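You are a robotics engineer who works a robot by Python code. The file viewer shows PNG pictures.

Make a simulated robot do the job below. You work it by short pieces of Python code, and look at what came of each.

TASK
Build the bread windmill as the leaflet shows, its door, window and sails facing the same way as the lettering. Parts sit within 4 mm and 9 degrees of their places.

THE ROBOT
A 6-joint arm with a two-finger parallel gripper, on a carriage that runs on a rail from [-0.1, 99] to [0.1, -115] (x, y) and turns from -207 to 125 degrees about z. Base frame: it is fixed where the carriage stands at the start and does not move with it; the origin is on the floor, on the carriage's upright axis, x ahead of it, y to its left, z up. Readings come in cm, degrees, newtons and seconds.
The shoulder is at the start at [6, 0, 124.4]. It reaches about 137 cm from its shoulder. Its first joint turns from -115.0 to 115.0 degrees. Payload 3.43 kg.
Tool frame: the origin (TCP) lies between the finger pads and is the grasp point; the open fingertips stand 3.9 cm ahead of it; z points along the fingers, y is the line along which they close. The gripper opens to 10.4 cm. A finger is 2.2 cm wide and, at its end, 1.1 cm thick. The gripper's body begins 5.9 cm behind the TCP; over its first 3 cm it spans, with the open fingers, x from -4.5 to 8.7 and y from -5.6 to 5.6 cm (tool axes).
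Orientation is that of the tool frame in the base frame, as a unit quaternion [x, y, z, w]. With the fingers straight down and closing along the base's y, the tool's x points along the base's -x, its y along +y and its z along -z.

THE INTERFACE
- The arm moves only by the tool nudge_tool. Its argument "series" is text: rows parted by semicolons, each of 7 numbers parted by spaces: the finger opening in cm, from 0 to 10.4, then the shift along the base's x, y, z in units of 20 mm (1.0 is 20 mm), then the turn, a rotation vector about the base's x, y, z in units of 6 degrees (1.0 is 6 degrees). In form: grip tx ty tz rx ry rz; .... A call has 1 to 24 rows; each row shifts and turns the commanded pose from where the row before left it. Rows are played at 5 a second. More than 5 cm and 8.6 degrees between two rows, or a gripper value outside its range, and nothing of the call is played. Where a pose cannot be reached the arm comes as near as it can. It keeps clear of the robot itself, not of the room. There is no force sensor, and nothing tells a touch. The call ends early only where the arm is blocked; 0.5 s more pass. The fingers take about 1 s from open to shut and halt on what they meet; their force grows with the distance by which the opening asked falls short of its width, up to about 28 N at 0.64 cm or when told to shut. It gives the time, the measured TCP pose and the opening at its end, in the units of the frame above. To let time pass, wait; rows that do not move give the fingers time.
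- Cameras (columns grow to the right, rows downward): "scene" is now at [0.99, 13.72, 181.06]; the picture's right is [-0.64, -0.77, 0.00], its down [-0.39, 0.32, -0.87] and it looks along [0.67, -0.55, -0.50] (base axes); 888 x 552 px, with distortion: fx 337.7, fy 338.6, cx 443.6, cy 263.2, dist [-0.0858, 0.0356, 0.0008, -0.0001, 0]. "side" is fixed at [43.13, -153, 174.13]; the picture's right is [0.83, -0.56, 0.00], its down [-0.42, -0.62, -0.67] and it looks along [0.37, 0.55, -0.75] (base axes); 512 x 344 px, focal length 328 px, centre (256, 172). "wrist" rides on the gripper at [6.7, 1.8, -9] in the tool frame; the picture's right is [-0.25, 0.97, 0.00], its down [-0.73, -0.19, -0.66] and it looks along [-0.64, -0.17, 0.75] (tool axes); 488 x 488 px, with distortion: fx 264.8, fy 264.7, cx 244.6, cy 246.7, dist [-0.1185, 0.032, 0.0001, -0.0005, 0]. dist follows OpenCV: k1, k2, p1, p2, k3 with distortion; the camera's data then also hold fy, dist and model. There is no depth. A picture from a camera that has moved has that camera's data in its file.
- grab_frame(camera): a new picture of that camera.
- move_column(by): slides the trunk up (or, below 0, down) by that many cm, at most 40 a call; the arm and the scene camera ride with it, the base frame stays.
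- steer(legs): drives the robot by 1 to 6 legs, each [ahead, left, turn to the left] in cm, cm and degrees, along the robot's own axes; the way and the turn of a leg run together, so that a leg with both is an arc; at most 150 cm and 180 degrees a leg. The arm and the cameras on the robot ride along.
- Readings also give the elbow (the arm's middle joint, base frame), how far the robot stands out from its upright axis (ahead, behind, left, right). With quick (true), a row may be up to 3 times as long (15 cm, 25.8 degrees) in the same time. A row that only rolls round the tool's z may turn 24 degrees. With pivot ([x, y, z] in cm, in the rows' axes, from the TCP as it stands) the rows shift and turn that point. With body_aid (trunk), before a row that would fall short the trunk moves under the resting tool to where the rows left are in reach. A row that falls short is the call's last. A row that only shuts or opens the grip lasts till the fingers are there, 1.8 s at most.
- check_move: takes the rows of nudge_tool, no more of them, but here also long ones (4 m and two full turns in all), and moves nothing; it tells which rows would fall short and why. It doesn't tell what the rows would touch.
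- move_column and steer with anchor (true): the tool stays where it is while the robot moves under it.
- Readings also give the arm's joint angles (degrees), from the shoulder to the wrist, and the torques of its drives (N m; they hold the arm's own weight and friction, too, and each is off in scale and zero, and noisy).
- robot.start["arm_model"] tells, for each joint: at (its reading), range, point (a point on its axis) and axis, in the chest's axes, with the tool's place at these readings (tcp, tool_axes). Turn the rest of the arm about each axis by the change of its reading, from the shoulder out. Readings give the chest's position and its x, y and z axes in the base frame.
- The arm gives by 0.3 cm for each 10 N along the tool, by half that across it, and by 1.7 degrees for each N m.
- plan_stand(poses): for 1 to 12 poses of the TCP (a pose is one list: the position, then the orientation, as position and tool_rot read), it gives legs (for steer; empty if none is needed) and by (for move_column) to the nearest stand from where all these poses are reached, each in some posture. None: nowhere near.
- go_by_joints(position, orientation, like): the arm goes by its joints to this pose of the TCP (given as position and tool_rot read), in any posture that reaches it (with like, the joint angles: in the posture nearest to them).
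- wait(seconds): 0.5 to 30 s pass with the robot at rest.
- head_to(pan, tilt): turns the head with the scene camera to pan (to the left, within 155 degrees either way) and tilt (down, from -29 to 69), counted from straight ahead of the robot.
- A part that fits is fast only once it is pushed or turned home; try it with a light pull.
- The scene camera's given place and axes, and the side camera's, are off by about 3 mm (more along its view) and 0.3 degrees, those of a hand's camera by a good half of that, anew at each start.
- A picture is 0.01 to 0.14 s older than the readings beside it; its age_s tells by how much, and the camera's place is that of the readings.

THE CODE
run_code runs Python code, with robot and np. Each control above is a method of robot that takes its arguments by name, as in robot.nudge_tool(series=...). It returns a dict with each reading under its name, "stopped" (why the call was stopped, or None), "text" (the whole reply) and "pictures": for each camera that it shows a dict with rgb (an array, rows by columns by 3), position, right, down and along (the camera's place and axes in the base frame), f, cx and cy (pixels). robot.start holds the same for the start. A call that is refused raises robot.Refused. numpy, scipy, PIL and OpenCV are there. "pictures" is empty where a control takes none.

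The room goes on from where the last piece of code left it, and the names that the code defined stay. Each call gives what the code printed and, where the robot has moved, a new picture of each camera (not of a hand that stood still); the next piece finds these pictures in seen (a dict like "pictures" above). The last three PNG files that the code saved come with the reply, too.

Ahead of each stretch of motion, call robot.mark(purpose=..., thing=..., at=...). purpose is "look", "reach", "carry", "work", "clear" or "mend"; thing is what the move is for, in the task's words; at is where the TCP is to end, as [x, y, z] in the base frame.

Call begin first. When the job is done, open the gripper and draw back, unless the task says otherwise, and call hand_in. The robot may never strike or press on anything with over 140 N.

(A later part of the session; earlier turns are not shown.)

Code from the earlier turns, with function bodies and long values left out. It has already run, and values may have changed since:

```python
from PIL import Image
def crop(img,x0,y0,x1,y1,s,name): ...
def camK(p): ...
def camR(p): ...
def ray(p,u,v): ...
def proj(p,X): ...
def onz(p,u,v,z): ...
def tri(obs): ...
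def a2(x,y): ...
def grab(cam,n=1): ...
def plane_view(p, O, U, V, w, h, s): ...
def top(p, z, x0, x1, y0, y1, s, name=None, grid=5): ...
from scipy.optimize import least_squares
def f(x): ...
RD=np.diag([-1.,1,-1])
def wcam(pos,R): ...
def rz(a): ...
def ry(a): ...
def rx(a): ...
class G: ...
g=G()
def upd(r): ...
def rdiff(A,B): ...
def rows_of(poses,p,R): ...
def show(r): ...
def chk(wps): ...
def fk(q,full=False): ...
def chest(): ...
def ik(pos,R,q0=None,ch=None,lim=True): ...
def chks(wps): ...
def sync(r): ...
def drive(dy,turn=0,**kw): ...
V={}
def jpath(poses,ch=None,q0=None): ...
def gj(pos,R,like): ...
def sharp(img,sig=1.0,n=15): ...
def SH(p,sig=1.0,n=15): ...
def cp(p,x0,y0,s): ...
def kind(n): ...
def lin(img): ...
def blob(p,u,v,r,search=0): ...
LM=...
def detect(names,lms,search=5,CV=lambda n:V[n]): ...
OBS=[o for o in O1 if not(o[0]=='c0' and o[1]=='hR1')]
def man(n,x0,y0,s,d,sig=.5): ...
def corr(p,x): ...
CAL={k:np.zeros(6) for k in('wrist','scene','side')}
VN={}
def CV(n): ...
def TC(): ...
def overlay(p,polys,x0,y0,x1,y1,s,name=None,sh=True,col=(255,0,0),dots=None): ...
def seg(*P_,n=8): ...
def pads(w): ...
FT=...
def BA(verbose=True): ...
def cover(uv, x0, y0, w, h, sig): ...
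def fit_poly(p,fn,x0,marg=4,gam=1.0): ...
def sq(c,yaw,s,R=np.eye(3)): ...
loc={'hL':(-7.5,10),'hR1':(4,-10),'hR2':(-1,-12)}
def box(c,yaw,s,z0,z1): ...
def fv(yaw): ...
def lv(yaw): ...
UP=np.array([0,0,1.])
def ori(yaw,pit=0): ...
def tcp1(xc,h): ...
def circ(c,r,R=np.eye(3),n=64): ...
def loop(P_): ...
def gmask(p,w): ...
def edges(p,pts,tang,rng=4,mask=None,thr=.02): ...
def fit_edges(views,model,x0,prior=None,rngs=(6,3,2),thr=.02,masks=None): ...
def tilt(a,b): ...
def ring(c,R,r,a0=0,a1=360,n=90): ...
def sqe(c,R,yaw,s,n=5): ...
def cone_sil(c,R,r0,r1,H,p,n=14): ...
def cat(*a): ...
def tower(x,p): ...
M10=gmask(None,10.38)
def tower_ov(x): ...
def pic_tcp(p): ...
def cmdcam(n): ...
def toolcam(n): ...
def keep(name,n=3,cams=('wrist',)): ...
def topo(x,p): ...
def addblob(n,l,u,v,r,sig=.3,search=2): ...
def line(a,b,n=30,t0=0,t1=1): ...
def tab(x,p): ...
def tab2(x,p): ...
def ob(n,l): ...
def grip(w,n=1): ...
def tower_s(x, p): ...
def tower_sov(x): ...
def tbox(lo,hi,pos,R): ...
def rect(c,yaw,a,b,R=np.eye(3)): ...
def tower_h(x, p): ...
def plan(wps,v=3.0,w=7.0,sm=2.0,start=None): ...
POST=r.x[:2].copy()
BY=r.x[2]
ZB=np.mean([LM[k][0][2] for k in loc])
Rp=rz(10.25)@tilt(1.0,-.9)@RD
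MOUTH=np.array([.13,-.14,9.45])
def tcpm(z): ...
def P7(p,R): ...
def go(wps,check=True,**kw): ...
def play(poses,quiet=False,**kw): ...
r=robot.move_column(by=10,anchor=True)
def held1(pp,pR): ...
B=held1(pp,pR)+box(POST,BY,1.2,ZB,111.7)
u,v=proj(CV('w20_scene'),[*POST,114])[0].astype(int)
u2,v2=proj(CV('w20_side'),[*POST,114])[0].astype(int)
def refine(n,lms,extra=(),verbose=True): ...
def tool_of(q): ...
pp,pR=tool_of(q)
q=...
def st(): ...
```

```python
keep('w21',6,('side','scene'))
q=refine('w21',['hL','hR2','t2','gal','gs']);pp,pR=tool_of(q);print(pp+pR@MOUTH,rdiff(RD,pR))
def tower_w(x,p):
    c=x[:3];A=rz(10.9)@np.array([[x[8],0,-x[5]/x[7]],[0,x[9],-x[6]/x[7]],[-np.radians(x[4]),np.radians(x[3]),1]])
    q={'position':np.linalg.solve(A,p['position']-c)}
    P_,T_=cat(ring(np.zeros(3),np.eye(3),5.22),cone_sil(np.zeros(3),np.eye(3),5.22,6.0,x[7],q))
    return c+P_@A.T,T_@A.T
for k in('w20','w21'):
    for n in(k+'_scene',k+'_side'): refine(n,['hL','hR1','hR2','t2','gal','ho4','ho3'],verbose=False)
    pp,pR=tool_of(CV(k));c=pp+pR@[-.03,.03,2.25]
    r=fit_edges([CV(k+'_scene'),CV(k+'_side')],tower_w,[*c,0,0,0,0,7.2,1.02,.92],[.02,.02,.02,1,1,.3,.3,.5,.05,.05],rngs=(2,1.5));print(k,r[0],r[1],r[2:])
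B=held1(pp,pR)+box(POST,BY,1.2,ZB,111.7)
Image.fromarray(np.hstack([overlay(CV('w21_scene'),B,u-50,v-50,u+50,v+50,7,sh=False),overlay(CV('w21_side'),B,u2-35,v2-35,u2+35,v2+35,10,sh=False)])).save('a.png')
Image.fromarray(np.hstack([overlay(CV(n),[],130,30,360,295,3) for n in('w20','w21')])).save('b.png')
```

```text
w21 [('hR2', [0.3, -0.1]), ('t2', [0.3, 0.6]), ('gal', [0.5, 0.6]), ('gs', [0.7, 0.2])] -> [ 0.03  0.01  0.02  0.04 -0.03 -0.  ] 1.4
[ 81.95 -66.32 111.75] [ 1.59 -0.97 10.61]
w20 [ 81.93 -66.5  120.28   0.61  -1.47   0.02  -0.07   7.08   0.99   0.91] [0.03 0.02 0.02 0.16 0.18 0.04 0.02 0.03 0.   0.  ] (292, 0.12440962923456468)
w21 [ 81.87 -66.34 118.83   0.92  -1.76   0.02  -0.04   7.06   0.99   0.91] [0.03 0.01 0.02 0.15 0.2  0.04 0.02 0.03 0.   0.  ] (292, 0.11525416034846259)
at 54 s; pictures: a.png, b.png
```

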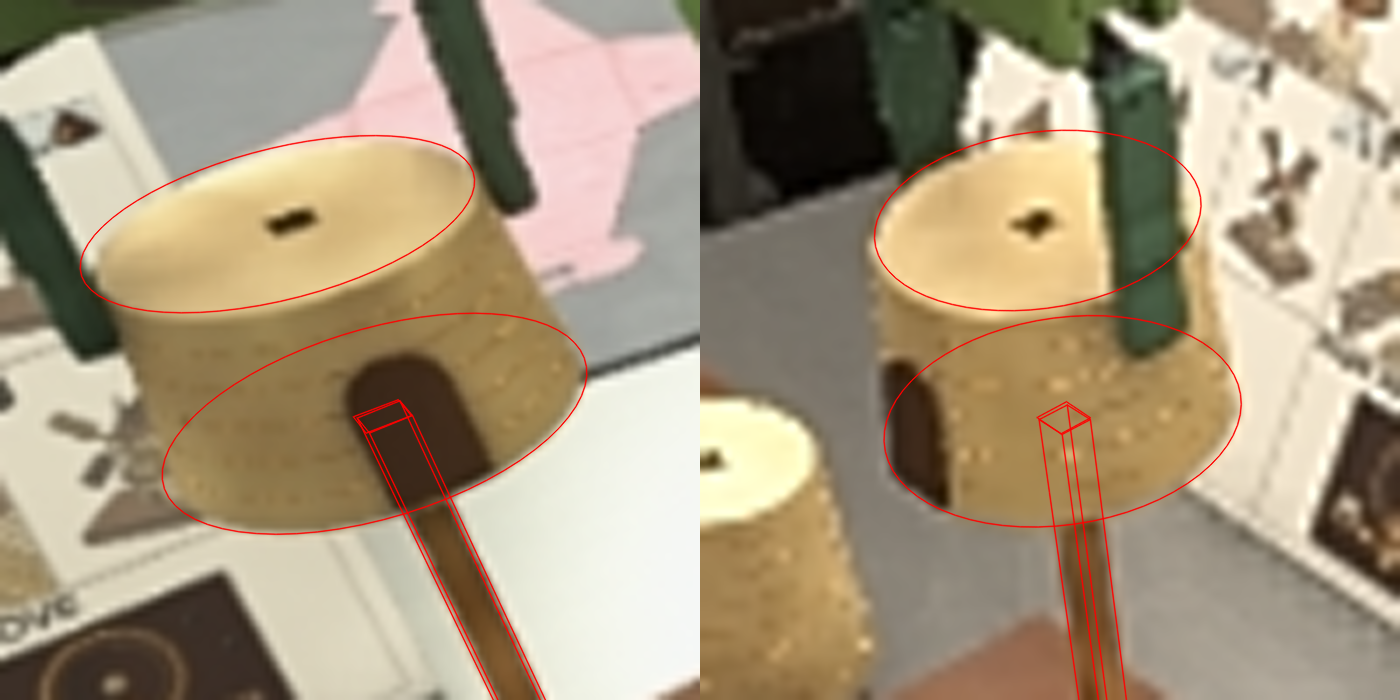

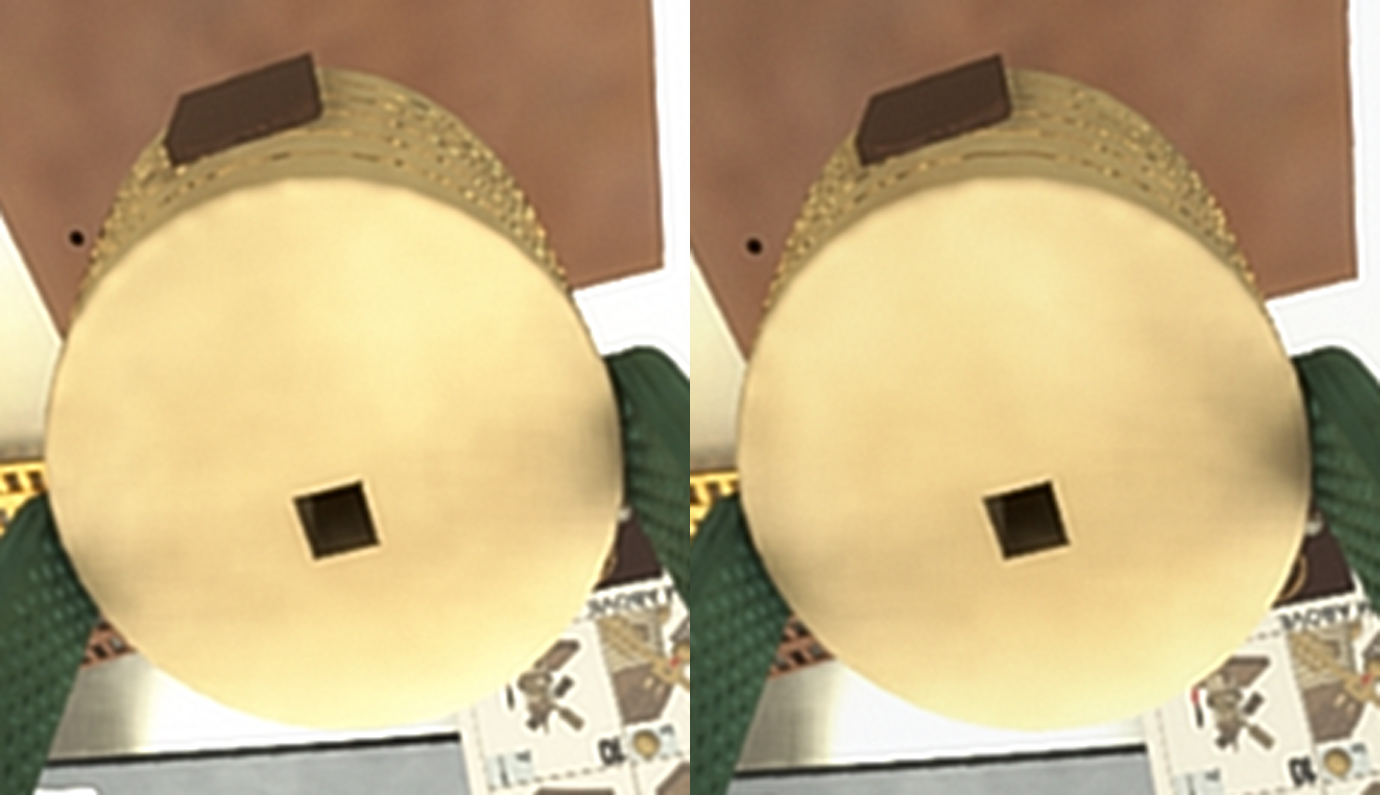

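```python
def bp(u,v,z): return np.array([*POST,z])+u*fv(BY)+v*lv(BY)
R0=ori(10.5,0)
sp=bp(-6.8,-9,ZB+9.45)
robot.mark(purpose='mend',thing='lower tower',at=sp.tolist())
go([(tcpm(113.6),Rp,None,1.0),(bp(-4.6,-6.1,123.2),R0,None,2.0),(bp(-6.8,-9,119.5),R0,None,2.0),(sp+[0,0,1.2],R0,None,2.6),(sp,R0,None,.5)],sm=2);st()
keep('w22',3)
grip(10.4,2);st()
keep('w23',4,('wrist','scene','side'))
for n in('w22','w23'): print(fit_poly(toolcam(n),lambda x:rect([x[0],x[1],2.25],x[2],x[3],x[4]),[0,0,0,1.3,1.3],gam=2.2))
```

```text
t 58.4 pos [76.97, -76.37, 101.34] err [-0.01  0.13  0.14] rot err [-0.24  0.09 -0.06] grip 9.84 J [-9.2, 30.5, 0.0, 110.3, -0.5, 39.5, -1.5] stopped None
tq [2.56, -54.73, -0.3, -9.72, -0.2, -0.28, 0.11]
w22 pic-cmd [0.03 0.01 0.17] [-0.14  0.23 -0.  ]
t 59.2 pos [76.91, -76.36, 101.22] err [-0.07  0.14  0.02] rot err [-0.1  -0.12  0.17] grip 10.41 J [-9.1, 30.4, 0.0, 110.5, -0.1, 38.9, -2.0] stopped None
tq [4.08, -54.36, -0.47, -8.88, -0.51, 0.08, 0.05]
w23 pic-cmd [-0.08  0.12  0.07] [ 0.12 -0.15  0.05]
(array([ 0.06,  0.03, -0.96,  1.28,  1.18,  0.89]), 0.013855959727785255)
(array([-0.02,  0.13, -0.94,  1.29,  1.24,  0.96]), 0.014528780290670703)
at 59 s; pictures: scene, wrist, side
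```

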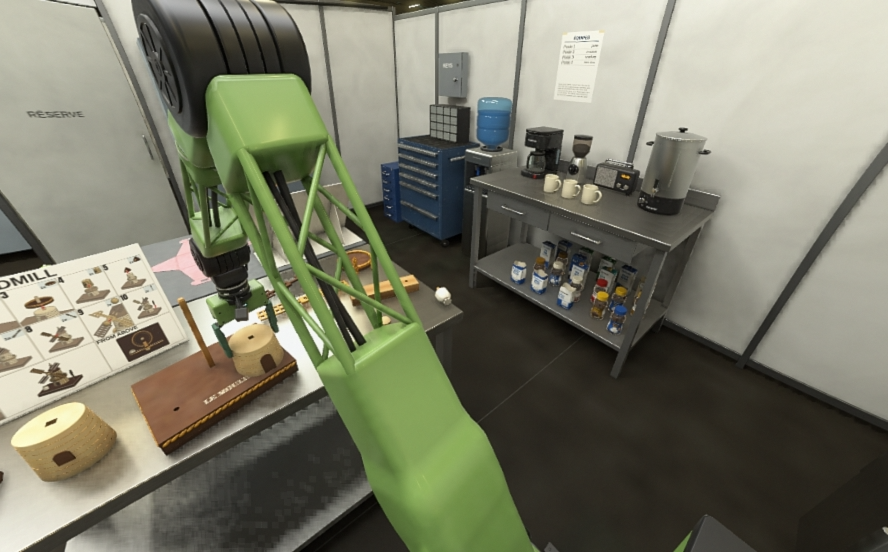

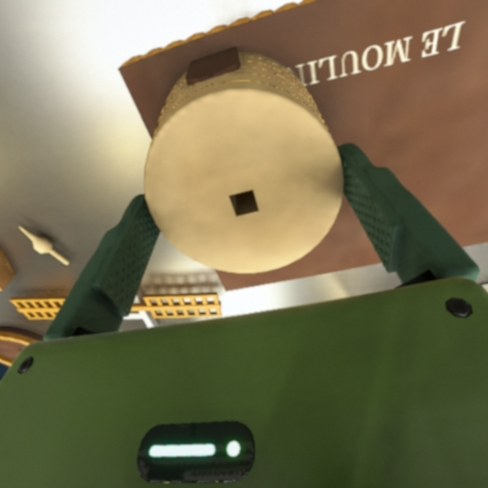

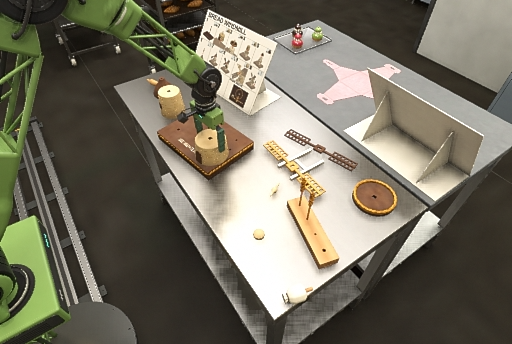

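```python
def tower_t(x,p):
    # in the tool frame, z down: centre(3), tilt(2), sx, sy, yaw
    A=tilt(x[3],x[4])@np.diag([x[5],x[6],1]);P_,T_=cat(ring(np.zeros(3),np.eye(3),5.2),sqe(np.zeros(3),np.eye(3),x[7],1.3))
    return x[:3]+P_@A.T,T_@A.T
r=fit_edges([toolcam('w23')],tower_t,[0,.13,2.3,0,0,1,.96,-1],[.3,.3,.05,1,1,.05,.05,1],masks=[M10]);print(r)
c=g.pos+g.R@np.array([r[0][0],r[0][1],0])
R90=ori(100.5,0)
robot.mark(purpose='mend',thing='lower tower',at=c.tolist())
go([(c+[0,0,1.1],None,None,.5),(c+[0,0,1.1],R90)],w=8,sm=1);st()
keep('w24',4,('wrist','scene','side'))
print(fit_poly(toolcam('w24'),lambda x:rect([x[0],x[1],3.4],x[2],x[3],x[4]),[0,0,0,1.3,1.3],gam=2.2))
print(fit_edges([toolcam('w24')],tower_t,[0,0,3.4,0,0,.96,1,0],[.3,.3,.05,1,1,.05,.05,5],masks=[M10]))
```

```text
(array([-0.05,  0.14,  2.3 ,  1.03,  1.38,  1.01,  0.95, -1.07]), array([0.03, 0.01, 0.05, 0.15, 0.19, 0.  , 0.  , 0.9 ]), 93, 0.1462817012048526)
t 62.5 pos [76.99, -76.22, 102.35] err [-0.02  0.13  0.05] rot err [-0.15 -0.18 -0.27] grip 10.41 J [-9.3, 29.8, 0.0, 109.8, -0.3, 40.2, -91.3] stopped None
tq [1.79, -51.16, 0.35, -8.07, -0.25, 0.45, 0.06]
w24 pic-cmd [0.08 0.08 0.08] [-0.22  0.04 -0.19]
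(array([  0.24,  -0.02, -42.09,   1.23,   1.28,   0.9 ]), 0.01788355766943212)
(array([ 0.27,  0.12,  3.4 ,  3.78,  0.07,  0.96,  0.95, -0.62]), array([0.03, 0.01, 0.05, 0.17, 0.46, 0.01, 0.  , 4.89]), 86, 0.09154235839115447)
at 63 s; pictures: scene, wrist, side
```

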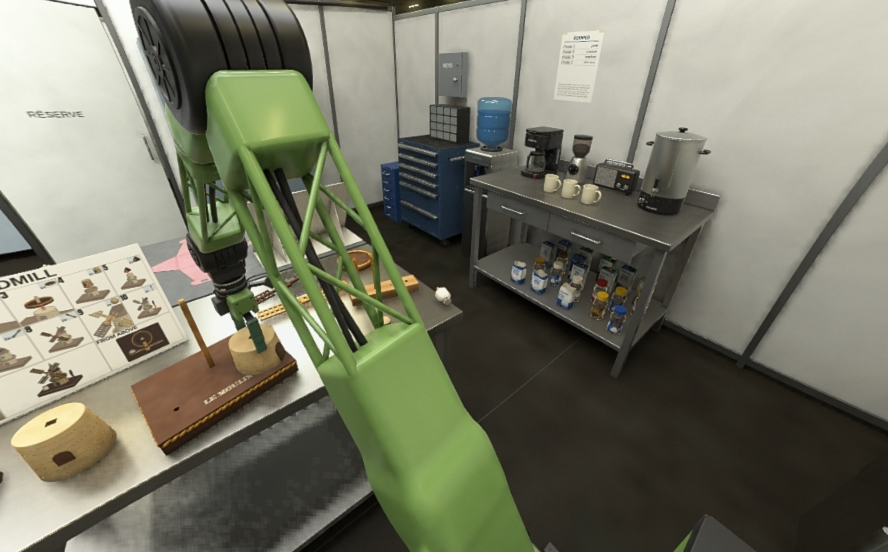

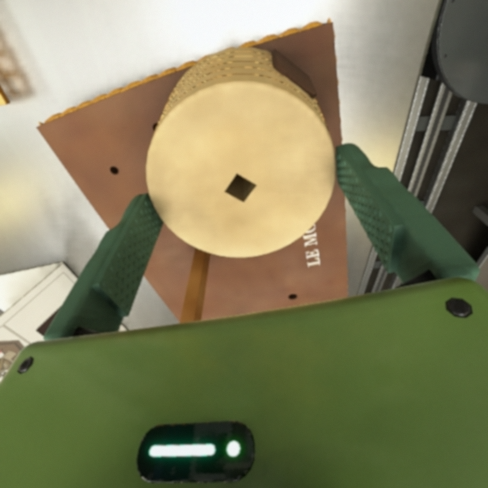

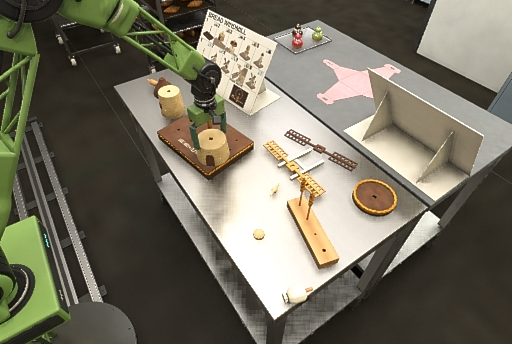

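```python
C=g.pos+g.R@np.array([.24,-.02,3.4]);TY=100.5+42.1-90;print(C,TY)
HY=TY+90
Rw=ori(HY,20)
def tcpw(R,off,h): return C-off*fv(HY)-h*UP-R@np.array([0,0,3.9])
go([(g.pos+[0,0,1.6],None,None,.6),(tcpw(Rw,.3,-1.2),Rw)],sm=1);st()
keep('w25',4,('wrist','scene','side'))
q=cmdcam('w25');b=blob(q,*proj(q,C)[0],17,4);h=onz(q,*b[:2],C[2]);print(h)
print(fit_poly(q,lambda x:rect([x[0],x[1],C[2]],x[2],x[3],x[4]),[h[0],h[1],TY,1.3,1.3],gam=2.2))
def ell(x,p):
    A=rz(x[7])@tilt(x[3],x[4])@np.diag([x[5],x[6],1]);P_,T_=cat(ring(np.zeros(3),np.eye(3),5.25),sqe(np.zeros(3),np.eye(3),0,1.3))
    return x[:3]+P_@A.T,T_@A.T
r=fit_edges([q],ell,[*h,0,0,1,.955,TY],[.3,.3,.1,1,1,.005,.01,1],masks=[M10]);print(r)
```

```text
[ 77.07 -76.59  98.9 ] 52.599999999999994
t 65.3 pos [78.41, -77.43, 103.69] err [ 0.04  0.15 -0.07] rot err [0.01 0.17 0.22] grip 10.41 J [-4.4, 33.9, 0.0, 100.8, 14.7, 61.5, -147.9] stopped None
tq [1.29, -59.35, -0.64, -9.35, -0.01, 0.62, 0.1]
w25 pic-cmd [0.03 0.14 0.01] [-0.27  0.25  0.21]
[ 76.95 -76.44  98.9 ]
(array([ 76.93, -76.42,  52.47,   1.3 ,   1.24,   0.8 ]), 0.021980965998980004)
(array([ 76.87, -76.35,  98.82,  -1.95,  -0.12,   1.  ,   1.01,  52.53]), array([0.06, 0.07, 0.09, 0.21, 0.08, 0.01, 0.01, 0.88]), 109, 0.0813661024244406)
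at 65 s; pictures: scene, wrist, side
```

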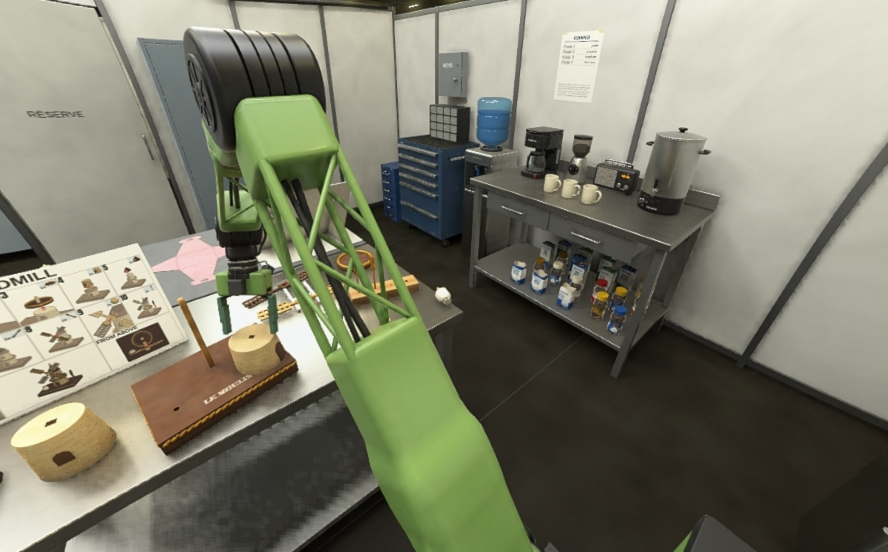

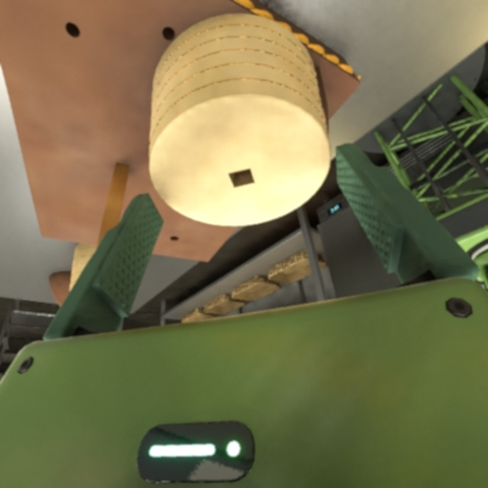

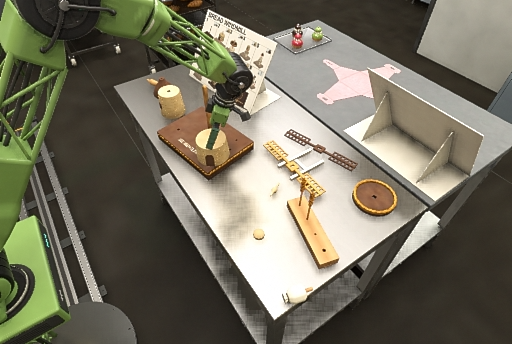

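```python
C=np.array([76.97,-76.46,98.9])
robot.mark(purpose='reach',thing='lower tower',at=(C+[0,0,2.4]).tolist())
go([(tcpw(Rw,.3,-.5),Rw,None,.5),(tcpw(Rw,.3,.6),Rw,None,.25)],sm=1);st()
keep('w26',3)
q=cmdcam('w26');b=blob(q,*proj(q,C)[0],18,4);print(onz(q,*b[:2],C[2]))
```

```text
t 67.3 pos [78.26, -77.4, 102.09] err [-0.01  0.05  0.13] rot err [-0.09  0.21  0.23] grip 10.41 J [-4.5, 34.8, 0.0, 101.6, 14.9, 60.1, -148.2] stopped None
tq [0.53, -55.57, -0.18, -8.45, -0.19, 0.33, 0.27]
w26 pic-cmd [0.13 0.17 0.22] [-0.25  0.25  0.22]
[ 77.26 -76.68  98.9 ]
at 67 s; pictures: scene, wrist, side
```

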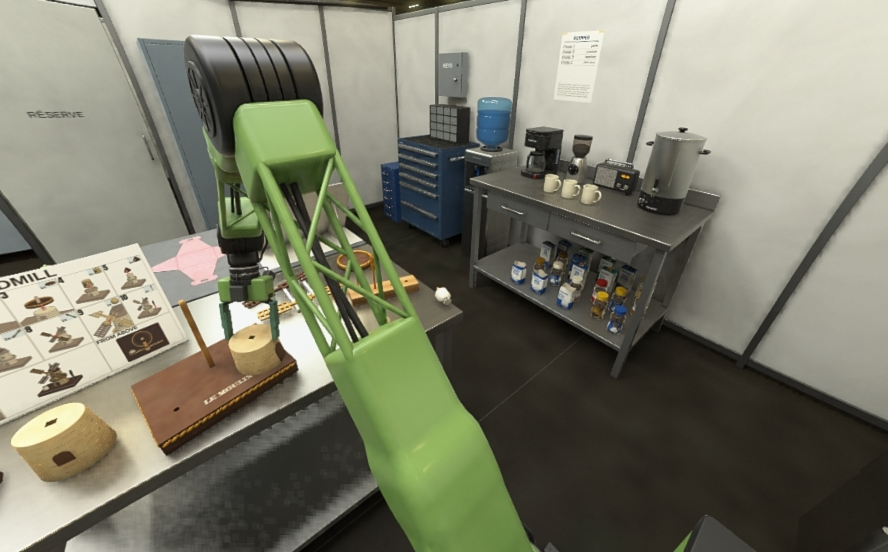

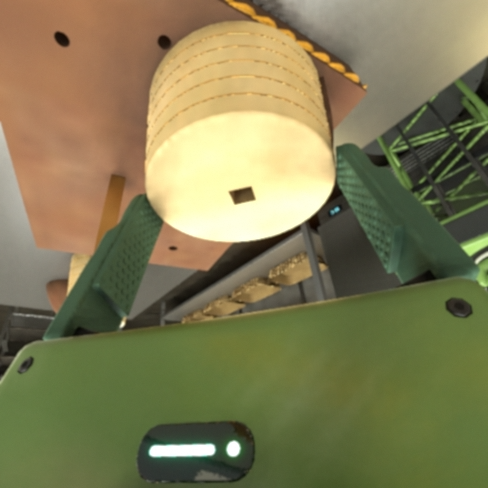

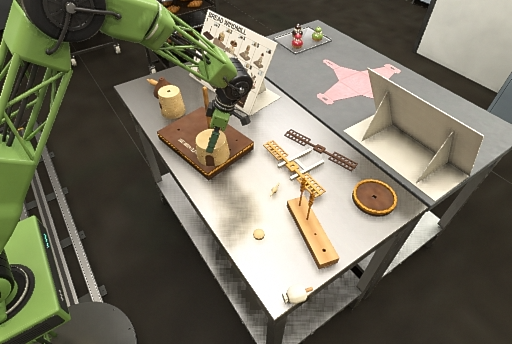

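```python
q=refine('w26',['hR1','hL']);b=blob(q,*proj(q,C)[0],18,4);print(onz(q,*b[:2],C[2]))
Rv=ori(HY,0)
go([(tcpw(Rv,0,1.3),Rv,None,.3)],w=4,sm=1);st()
keep('w27',3)
print(fit_poly(toolcam('w27'),lambda x:rect([x[0],x[1],2.85],x[2],x[3],x[4]),[0,0,0,1.3,1.3],gam=2.2))
print(fit_edges([toolcam('w27')],tower_t,[0,0,2.85,0,0,.965,1,0],[.3,.3,.3,1,1,.005,.05,5],masks=[M10]))
```

```text
w26 [('hR1', [-0.8, -8.4]), ('hL', [0.9, -1.3])] -> [ 0.15 -0.15 -0.32 -0.04 -0.06 -0.08] 0.7
[ 77.27 -76.69  98.9 ]
t 69.0 pos [76.97, -76.37, 101.58] err [0.   0.09 0.08] rot err [-0.29 -0.14  0.06] grip 10.41 J [-9.2, 30.3, 0.0, 110.3, -0.4, 39.5, -133.8] stopped None
tq [-0.2, -52.02, 0.09, -8.08, 0.05, 0.0, 0.05]
w27 pic-cmd [0.11 0.2  0.09] [-0.42  0.04  0.07]
(array([-0.12, -0.12,  0.47,  1.28,  1.29,  1.  ]), 0.025082019574184707)
(array([ 0.03, -0.08,  2.6 ,  0.02,  1.19,  0.97,  0.96,  0.11]), array([0.04, 0.01, 0.07, 0.12, 0.18, 0.01, 0.01, 1.44]), 94, 0.07549028754635617)
at 69 s; pictures: scene, wrist, side
```

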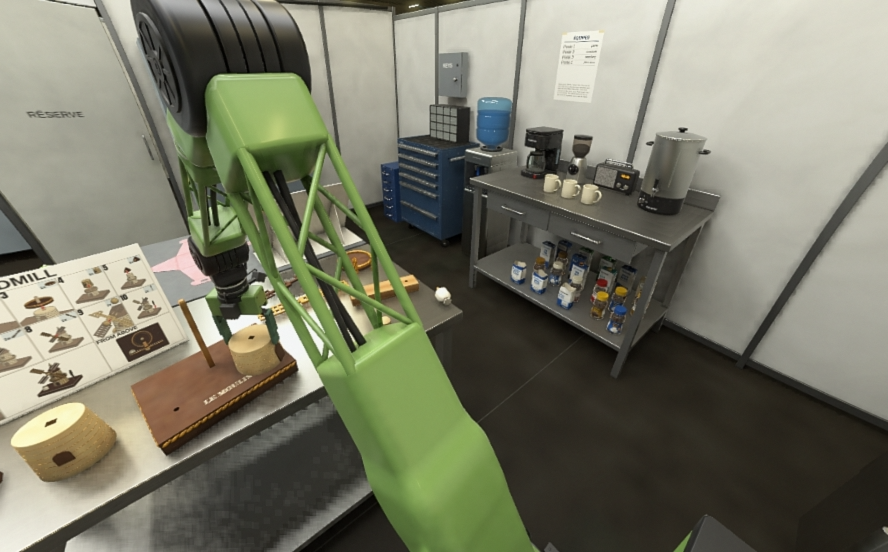

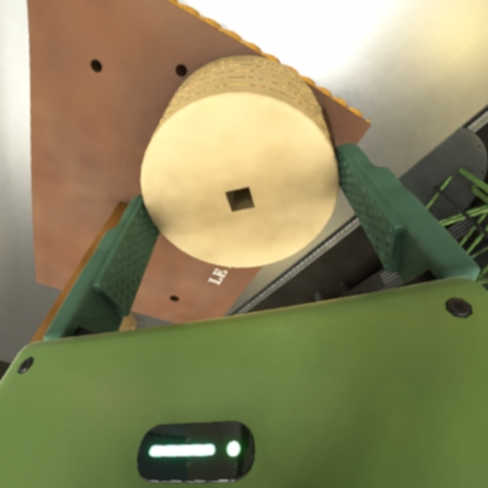

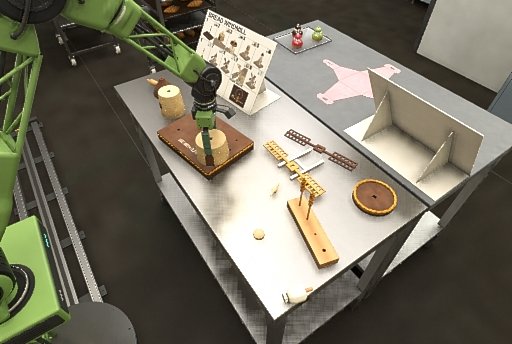

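```python
keep('w27',6,('scene','side'))
VN.pop('w26')
for n in('w20_scene','w27_scene','w20_side','w27_side'): refine(n,['hL','hR1','hR2','t2','gal','ho4','ho3'])
ims=[]
for n in('w24','w25','w26','w27'):
    p=corr(V[n],CAL['wrist']);ims.append(overlay(p,[[LM[l][0]] for l in('hL','hR1','hR2','bFR','bRL','bRR')]+box(POST,BY,1.2,ZB,111.7),0,0,400,330,1.8))
Image.fromarray(np.vstack([np.hstack(ims[:2]),np.hstack(ims[2:])])).save('a.png')
```

```text
w20_scene [('hL', [0.0, 0.1]), ('hR1', [-0.1, 0.2]), ('hR2', [0.0, 0.0]), ('t2', [0.1, 0.1])] -> [-0.01  0.    0.01  0.01  0.    0.01] 0.4
w27_scene [('hL', [-0.1, -0.1]), ('t2', [0.0, 0.1])] -> [-0.01 -0.    0.   -0.02  0.01  0.01] 0.3
w20_side [('hL', [-0.1, -0.0]), ('hR1', [0.0, -0.0]), ('hR2', [0.0, 0.0]), ('t2', [-0.3, -0.0]), ('gal', [-0.1, 0.2]), ('ho4', [0.1, -0.2]), ('ho3', [0.0, 0.0])] -> [ 0.01  0.   -0.01  0.    0.02  0.01] 0.9
w27_side [('hL', [-0.2, -0.3]), ('hR1', [-0.1, -0.1]), ('t2', [-0.3, -0.0]), ('gal', [-0.1, 0.2]), ('ho4', [0.1, -0.2]), ('ho3', [0.0, 0.0])] -> [ 0.02  0.   -0.03 -0.01  0.02 -0.  ] 1.0
at 69 s; pictures: a.png
```

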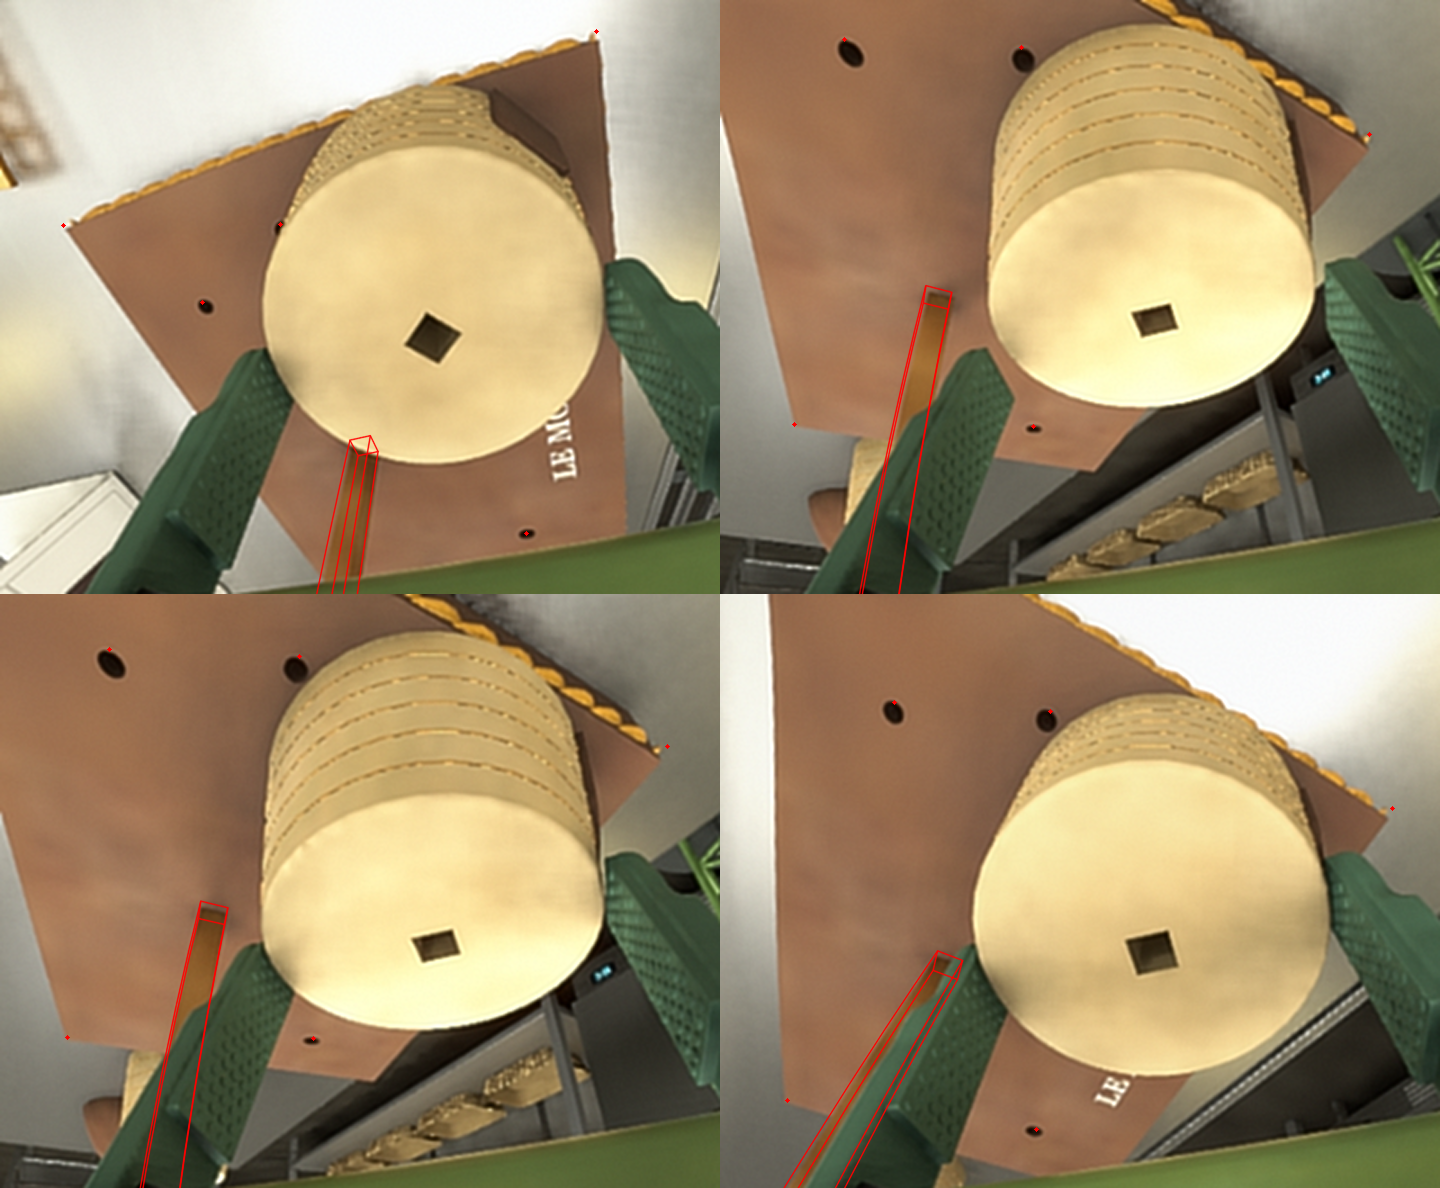

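```python
def addauto(n,lms,search=6,sig=.3,maxring=.3):
    for l in lms:
        p=CV(n);X,sz=LM[l];u,v=proj(p,X)[0];dep=(X-p['position'])@p['along'];r=sz*.62*np.linalg.norm(X-p['position'])*p['f']/dep**2+2
        b=blob(p,u,v,r,search)
        if b and b[2]<maxring and b[3]>.2: OBS.append((n,l,b[0],b[1],sig));print(n,l,np.array(b),'res',np.array([u,v])-b[:2])
        else: print(n,l,'no',b)
addauto('w24',['hR1','hL']);addauto('w25',['hR1','hR2','hL'],maxring=.6);addauto('w26',['hR1','hL']);addauto('w27',['hR1','hR2','hL'],maxring=.6)
addauto('w20',['hR2','t2','gal'],2);addauto('w21',['hR2','t2','gal'],2);addauto('w15',['ho4','ho3'],2);addauto('w18',['ho4','ho3'],2);addauto('w11',['hR1','hR2','ho4'],2)
addauto('w20_scene',['hL','hR1','hR2','t2'],1)
BA();print({n:VN[n].round(2).tolist() for n in('w5','w7','w8','w20','w24','w25','w26','w27')})
```

```text
w24 hR1 [113.88 169.94   0.01   0.7 ] res [-2.14 -2.43]
w24 hL [292.34 296.3    0.03   0.7 ] res [-0.56 -0.69]
w25 hR1 no None
w25 hR2 [168.47  33.73   0.49   0.7 ] res [-1.67 -7.88]
w25 hL [173.92 237.97   0.04   0.7 ] res [-0.49 -1.62]
w26 hR1 [61.41 38.74  0.02  0.7 ] res [-0.84 -8.39]
w26 hL [172.56 247.91   0.04   0.7 ] res [ 0.89 -1.31]
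w27 hR1 [95.88 65.33  0.02  0.7 ] res [ 0.74 -5.57]
w27 hR2 [181.4   70.27   0.52   0.7 ] res [ 1.65 -5.7 ]
w27 hL [173.94 298.13   0.04   0.7 ] res [ 1.21 -1.13]
w20 hR2 [155.16 108.99   0.08   0.7 ] res [-0.22 -0.35]
w20 t2 [459.8   43.32   0.02   0.7 ] res [-0.    0.17]
w20 gal [ 21.43 259.26   0.07   0.7 ] res [0.05 0.23]
w21 hR2 [150.98 111.66   0.02   0.7 ] res [-0.21 -0.42]
w21 t2 no None
w21 gal [ 15.8  263.3    0.06   0.7 ] res [0.04 0.35]
w15 ho4 [ 18.82 284.86   0.1    0.7 ] res [1.65 0.17]
w15 ho3 [ 60.52 286.19   0.11   0.7 ] res [ 1.36 -0.19]
w18 ho4 no None
w18 ho3 [ 52.17 299.94   0.1    0.7 ] res [-0.85 -0.42]
w11 hR1 no None
w11 hR2 [471.21 195.93   0.02   0.7 ] res [ 0.06 -0.73]
w11 ho4 [ 34.87 282.68   0.16   0.7 ] res [ 0.12 -0.8 ]
w20_scene hL [175.95 408.63   0.05   0.7 ] res [-0.01 -0.04]
w20_scene hR1 [244.35 336.84   0.02   0.7 ] res [-0.12  0.11]
w20_scene hR2 [259.7  341.5    0.05   0.7 ] res [ 0.03 -0.05]
w20_scene t2 [ 50.41 422.22   0.1    0.7 ] res [ 0.01 -0.01]
wrist [ 0.13  0.02 -0.31  0.15 -0.08 -0.16] +- [0.03 0.03 0.04 0.08 0.07 0.07]
scene [ 0.11  0.22  0.23  0.17 -0.2   0.44] +- [0.14 0.19 0.13 0.1  0.09 0.11]
side [ 0.17  0.09  0.12  0.06 -0.17 -0.13] +- [0.22 0.21 0.21 0.11 0.11 0.11]
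bFR [ 71.03 -83.66  91.6 ] +- [0.07 0.12 0.22]
bRL [ 86.71 -50.16  91.96] +- [0.15 0.09 0.2 ]
bRR [ 92.43 -79.35  91.85] +- [0.11 0.06 0.13]
cap [ 79.85 -26.99  95.21] +- [0.16 0.12 0.24]
gal [ 111.72 -120.89   89.06] +- [0.14 0.11 0.13]
gs [ 97.79 -95.82  90.05] +- [0.29 0.07 0.16]
hL [ 72.64 -57.9   91.85] +- [0.04 0.04 0.06]
hR1 [ 87.66 -75.32  91.93] +- [0.03 0.03 0.06]
hR2 [ 83.13 -78.23  91.92] +- [0.03 0.03 0.06]
ho3 [  85.84 -121.33   90.81] +- [0.08 0.1  0.09]
ho4 [  84.45 -126.61   90.79] +- [0.08 0.11 0.1 ]
ptop [ 81.85 -66.31 112.14] +- [0.14 0.1  0.11]
t1 [ 75.02 -94.31  95.36] +- [0.04 0.04 0.07]
t1b [ 75.71 -96.97  95.03] +- [0.12 0.04 0.09]
t2 [ 77.29 -41.37  97.9 ] +- [0.06 0.05 0.08]
{'w5': [0.01, 0.01, 0.01, 0.02, -0.05, 0.0], 'w7': [0.0, 0.01, 0.03, 0.01, -0.07, -0.05], 'w8': [0.03, 0.0, -0.09, 0.01, 0.0, -0.04], 'w20': [0.0, -0.02, 0.01, -0.02, 0.02, -0.03], 'w24': [-0.03, 0.0, -0.0, -0.01, 0.06, 0.01], 'w25': [-0.03, -0.04, -0.05, -0.07, 0.03, 0.03], 'w26': [0.07, -0.03, -0.02, -0.01, -0.08, -0.05], 'w27': [0.07, -0.03, -0.04, -0.03, -0.11, 0.01]}
at 69 s; pictures: none, as the robot has not moved
```

```python
print(proj(TC(),[a[0] for a in FT])-np.array([a[1:] for a in FT]))
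FT0=list(FT);FT=[FT0[0],FT0[2]]
BA()
print(proj(TC(),[a[0] for a in FT0])-np.array([a[1:] for a in FT0]))
def basefit():
    global POST,BY,ZB
    r=least_squares(lambda x:np.concatenate([x[:2]+rz(x[2])[:2,:2]@np.array(v)-LM[k][0][:2] for k,v in loc.items()]),[82,-66,11.]);POST=r.x[:2].copy();BY=r.x[2];ZB=np.mean([LM[k][0][2] for k in loc]);print(POST,BY,ZB,r.fun)
basefit()
for n,z in(('w23',2.2),('w27',2.6)):
    print(fit_edges([toolcam(n)],tower_t,[0,0,z,0,0,1.01 if n=='w23' else .965,1,0],[.3,.3,.3,1,1,.003,.05,5],masks=[M10]))
    pp,pR=tool_of(CV(n));print(pp)
```

```text
[[-0.04 -0.01]
 [ 0.92  0.7 ]
 [-2.31  0.39]
 [-1.43  0.38]]
wrist [ 0.14  0.01 -0.34  0.16 -0.07 -0.16] +- [0.04 0.04 0.05 0.08 0.07 0.07]
scene [ 0.11  0.22  0.19  0.17 -0.2   0.43] +- [0.14 0.19 0.13 0.1  0.09 0.11]
side [ 0.17  0.1   0.09  0.06 -0.17 -0.13] +- [0.22 0.21 0.21 0.11 0.11 0.11]
bFR [ 71.02 -83.66  91.6 ] +- [0.07 0.12 0.22]
bRL [ 86.71 -50.15  91.96] +- [0.15 0.09 0.2 ]
bRR [ 92.43 -79.35  91.85] +- [0.11 0.06 0.13]
cap [ 79.84 -26.97  95.22] +- [0.16 0.12 0.24]
gal [ 111.71 -120.91   89.08] +- [0.14 0.11 0.13]
gs [ 97.78 -95.83  90.06] +- [0.29 0.07 0.16]
hL [ 72.63 -57.89  91.86] +- [0.04 0.04 0.07]
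hR1 [ 87.66 -75.32  91.93] +- [0.03 0.04 0.07]
hR2 [ 83.13 -78.23  91.92] +- [0.03 0.03 0.07]
ho3 [  85.82 -121.34   90.82] +- [0.08 0.1  0.1 ]
ho4 [  84.43 -126.62   90.8 ] +- [0.08 0.11 0.1 ]
ptop [ 81.84 -66.31 112.15] +- [0.14 0.1  0.11]
t1 [ 75.01 -94.31  95.36] +- [0.04 0.04 0.08]
t1b [ 75.7  -96.97  95.04] +- [0.12 0.04 0.1 ]
t2 [ 77.28 -41.36  97.9 ] +- [0.06 0.05 0.09]
[[-0.02  0.2 ]
 [ 0.91  0.84]
 [-2.6   0.67]
 [-1.7   0.58]]
[ 81.86 -66.27] 10.858745508419982 91.90224282177469 [-0.02  0.03  0.01 -0.02  0.01 -0.01]
(array([ 0.01,  0.21,  2.21,  0.98,  1.33,  1.01,  0.95, -1.17]), array([0.02, 0.01, 0.04, 0.15, 0.19, 0.  , 0.  , 1.87]), 93, 0.16061662501221968)
[ 76.91 -76.39 101.27]
(array([ 0.13, -0.  ,  2.45, -0.03,  1.15,  0.97,  0.96,  0.13]), array([0.02, 0.01, 0.04, 0.12, 0.18, 0.  , 0.  , 1.44]), 95, 0.07707844586953545)
[ 77.03 -76.35 101.59]
at 69 s; pictures: none, as the robot has not moved
```

```python
grip(9.93,3);st()
keep('w28',3)
robot.mark(purpose='carry',thing='lower tower',at=[81.9,-66.3,101.5])
go([(g.pos+[0,0,1.5],None,None,.4)],sm=1);st()
keep('w29',4,('wrist','side','scene'))
for n in('w27','w28','w29'):
    print(fit_poly(toolcam(n),lambda x:rect([x[0],x[1],2.45],x[2],x[3],x[4]),[.1,0,0,1.3,1.3],gam=2.2))
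    print(fit_edges([toolcam(n)],tower_t,[0.1,0,2.45,0,1,.97,.95,0],[.3,.3,.3,2,2,.01,.05,5],masks=[M10])[0])
Image.fromarray(np.hstack([overlay(CV(n),[],130,30,360,295,3) for n in('w28','w29')])).save('a.png')
```

```text
t 70.3 pos [76.99, -76.33, 101.56] err [0.02 0.13 0.06] rot err [0.04 0.11 0.2 ] grip 10.15 J [-9.1, 30.4, 0.0, 110.2, 0.2, 39.6, -134.4] stopped None
tq [0.76, -50.47, -0.34, -8.56, -0.34, -0.7, 0.4]
w28 pic-cmd [0.01 0.14 0.03] [0.01 0.25 0.2 ]
t 71.7 pos [76.96, -76.27, 102.9] err [-0.01  0.19 -0.1 ] rot err [0.15 0.07 0.06] grip 10.21 J [-9.1, 29.4, 0.0, 109.8, 0.3, 40.9, -134.5] stopped None
tq [1.48, -59.28, 0.12, -11.08, -0.27, 0.22, -0.03]
w29 pic-cmd [-0.05  0.31 -0.14] [0.15 0.19 0.15]
(array([0.13, 0.  , 0.59, 1.24, 1.25, 0.9 ]), 0.027986830132024392)
[ 0.11 -0.01  2.49 -0.03  1.18  0.97  0.96  0.14]
(array([ 0.1 , -0.02,  0.06,  1.24,  1.23,  0.88]), 0.02344762520061019)
[ 0.09 -0.02  2.45 -0.19  1.37  0.97  0.94  0.17]
(array([ 0.07, -0.02,  0.28,  1.25,  1.24,  0.96]), 0.03600895348827309)
[ 0.09 -0.01  2.43 -0.58  1.52  0.97  0.94  0.02]
at 72 s; pictures: scene, wrist, side, a.png
```

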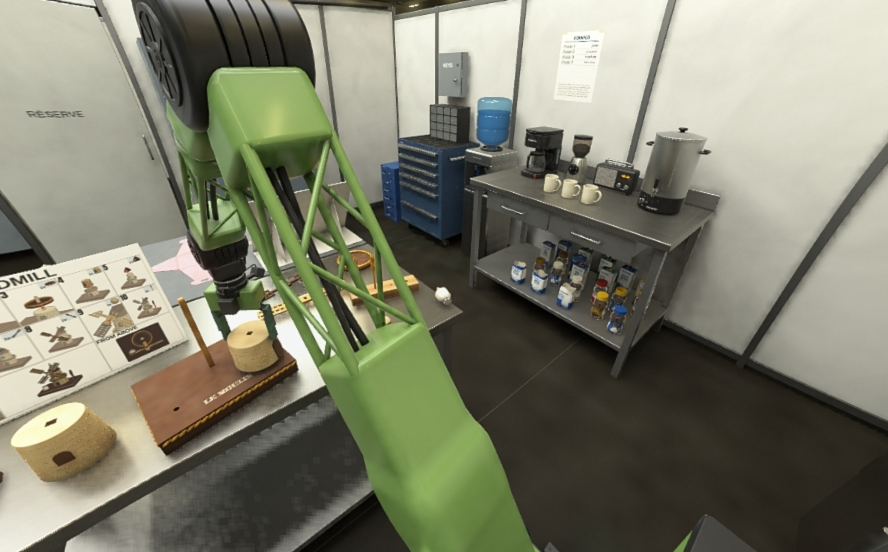

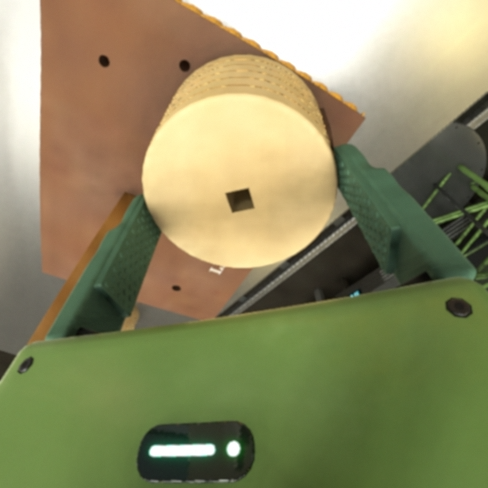

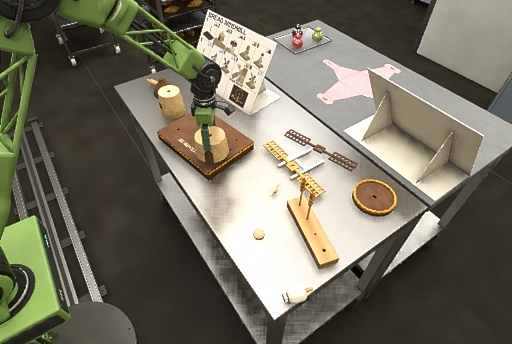

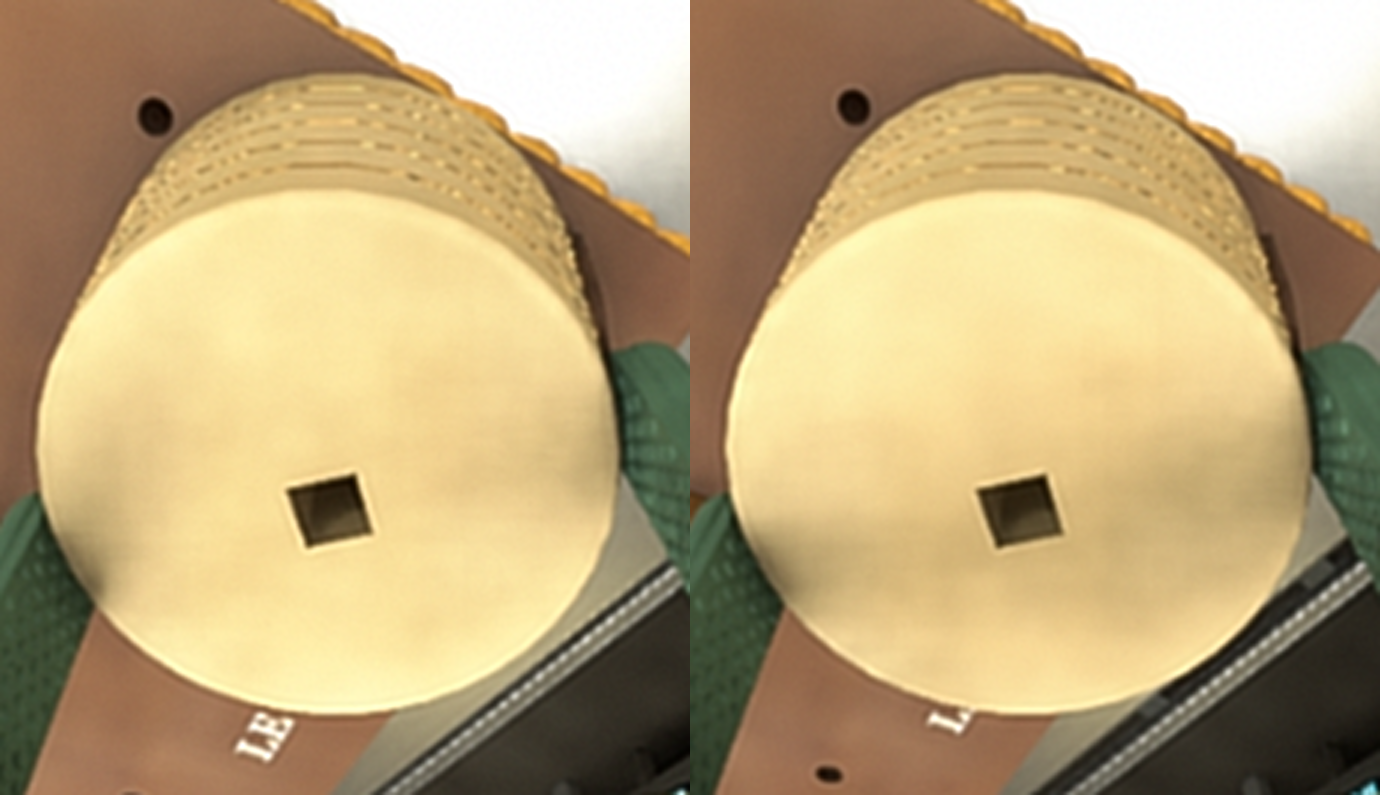

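```python
MOUTH=np.array([.26,.145,9.62]);TOP=np.array([.09,-.015,2.44])
Rp=rz(BY)@tilt(1.2,-1.1)@rz(90.2)@RD
print(Rp@(MOUTH-TOP))
OFF=np.array([0,.15,-.05])
go([(g.pos+[0,0,8],ori(128,0)),(bp(-5.5,-7.2,122.6),Rp),(tcpm(113.3),Rp,None,2.0)],v=2.6,sm=2.5);st()
keep('w30',4,('wrist','side','scene'))
print(fit_poly(toolcam('w30'),lambda x:rect([x[0],x[1],2.45],x[2],x[3],x[4]),[.1,0,0,1.3,1.3],gam=2.2))
q=refine('w30',['hL','hR1','hR2','t2','gal','gs']);pp,pR=tool_of(q);print('mouth',pp+pR@MOUTH,'top',pp+pR@TOP,rdiff(Rp,pR))
for n in('w30_scene','w30_side'): refine(n,['hL','hR1','hR2','t2','gal','ho4','ho3'])
r=fit_edges([CV('w30_scene'),CV('w30_side')],tower_w,[*(pp+pR@TOP),0,0,0,0,7.2,.94,.96],[.2,.2,.2,1,1,.3,.3,.5,.05,.05],rngs=(2,1.5));print(r[0],r[1],r[2:])
r=fit_edges([q],tower_w,[*(pp+pR@TOP),0,0,0,0,7.2,.94,.96],[.02,.02,.02,1,1,.3,.3,.05,.05,.05],rngs=(3,2),masks=[M10]);print(r[0],r[1],r[2:])
```

```text
[-0.02 -0.02 -7.18]
t 75.4 pos [81.83, -66.18, 122.9] err [ 0.02  0.19 -0.07] rot err [ 0.02 -0.15 -0.19] grip 9.87 J [-15.6, 25.6, 0.0, 88.2, 1.2, 65.0, -86.4] stopped None
tq [2.44, -52.54, 0.02, -11.49, -0.31, 0.03, -0.02]
w30 pic-cmd [ 0.09  0.01 -0.1 ] [ 0.01  0.09 -0.02]
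(array([ 0.1 , -0.05, 13.19,  2.16,  2.18,  4.75]), 0.09573149302745806)
w30 [('hL', [0.1, 0.2]), ('t2', [0.4, 0.2])] -> [ 0.01  0.01  0.01  0.03 -0.04  0.02] 0.4
mouth [ 81.91 -66.39 113.25] top [ 81.94 -66.37 120.44] [0.04 0.1  0.03]
w30_scene [('hL', [-0.0, 0.2]), ('t2', [-0.1, 0.2])] -> [ 0.    0.   -0.    0.02  0.    0.  ] 0.1
w30_side [('hL', [0.1, 0.1]), ('hR1', [0.1, -0.1]), ('hR2', [0.7, -0.5]), ('t2', [-0.3, -0.0]), ('gal', [-0.3, 0.2]), ('ho4', [0.1, -0.2]), ('ho3', [0.1, 0.0])] -> [ 0.02  0.    0.01 -0.01 -0.   -0.01] 2.0
[ 81.58 -66.79 120.54   0.01  -0.79  -0.72   0.05   6.38   0.89   1.02] [0.05 0.04 0.03 0.32 0.47 0.14 0.05 0.07 0.01 0.01] (125, 0.30766460487100983)
[ 81.95 -66.37 120.44  -0.44   0.42   0.24  -0.02   7.2    0.95   0.97] [0.02 0.02 0.02 0.61 0.47 0.03 0.04 0.05 0.   0.01] (16, 0.06106973985751152)
at 75 s; pictures: scene, wrist, side
```

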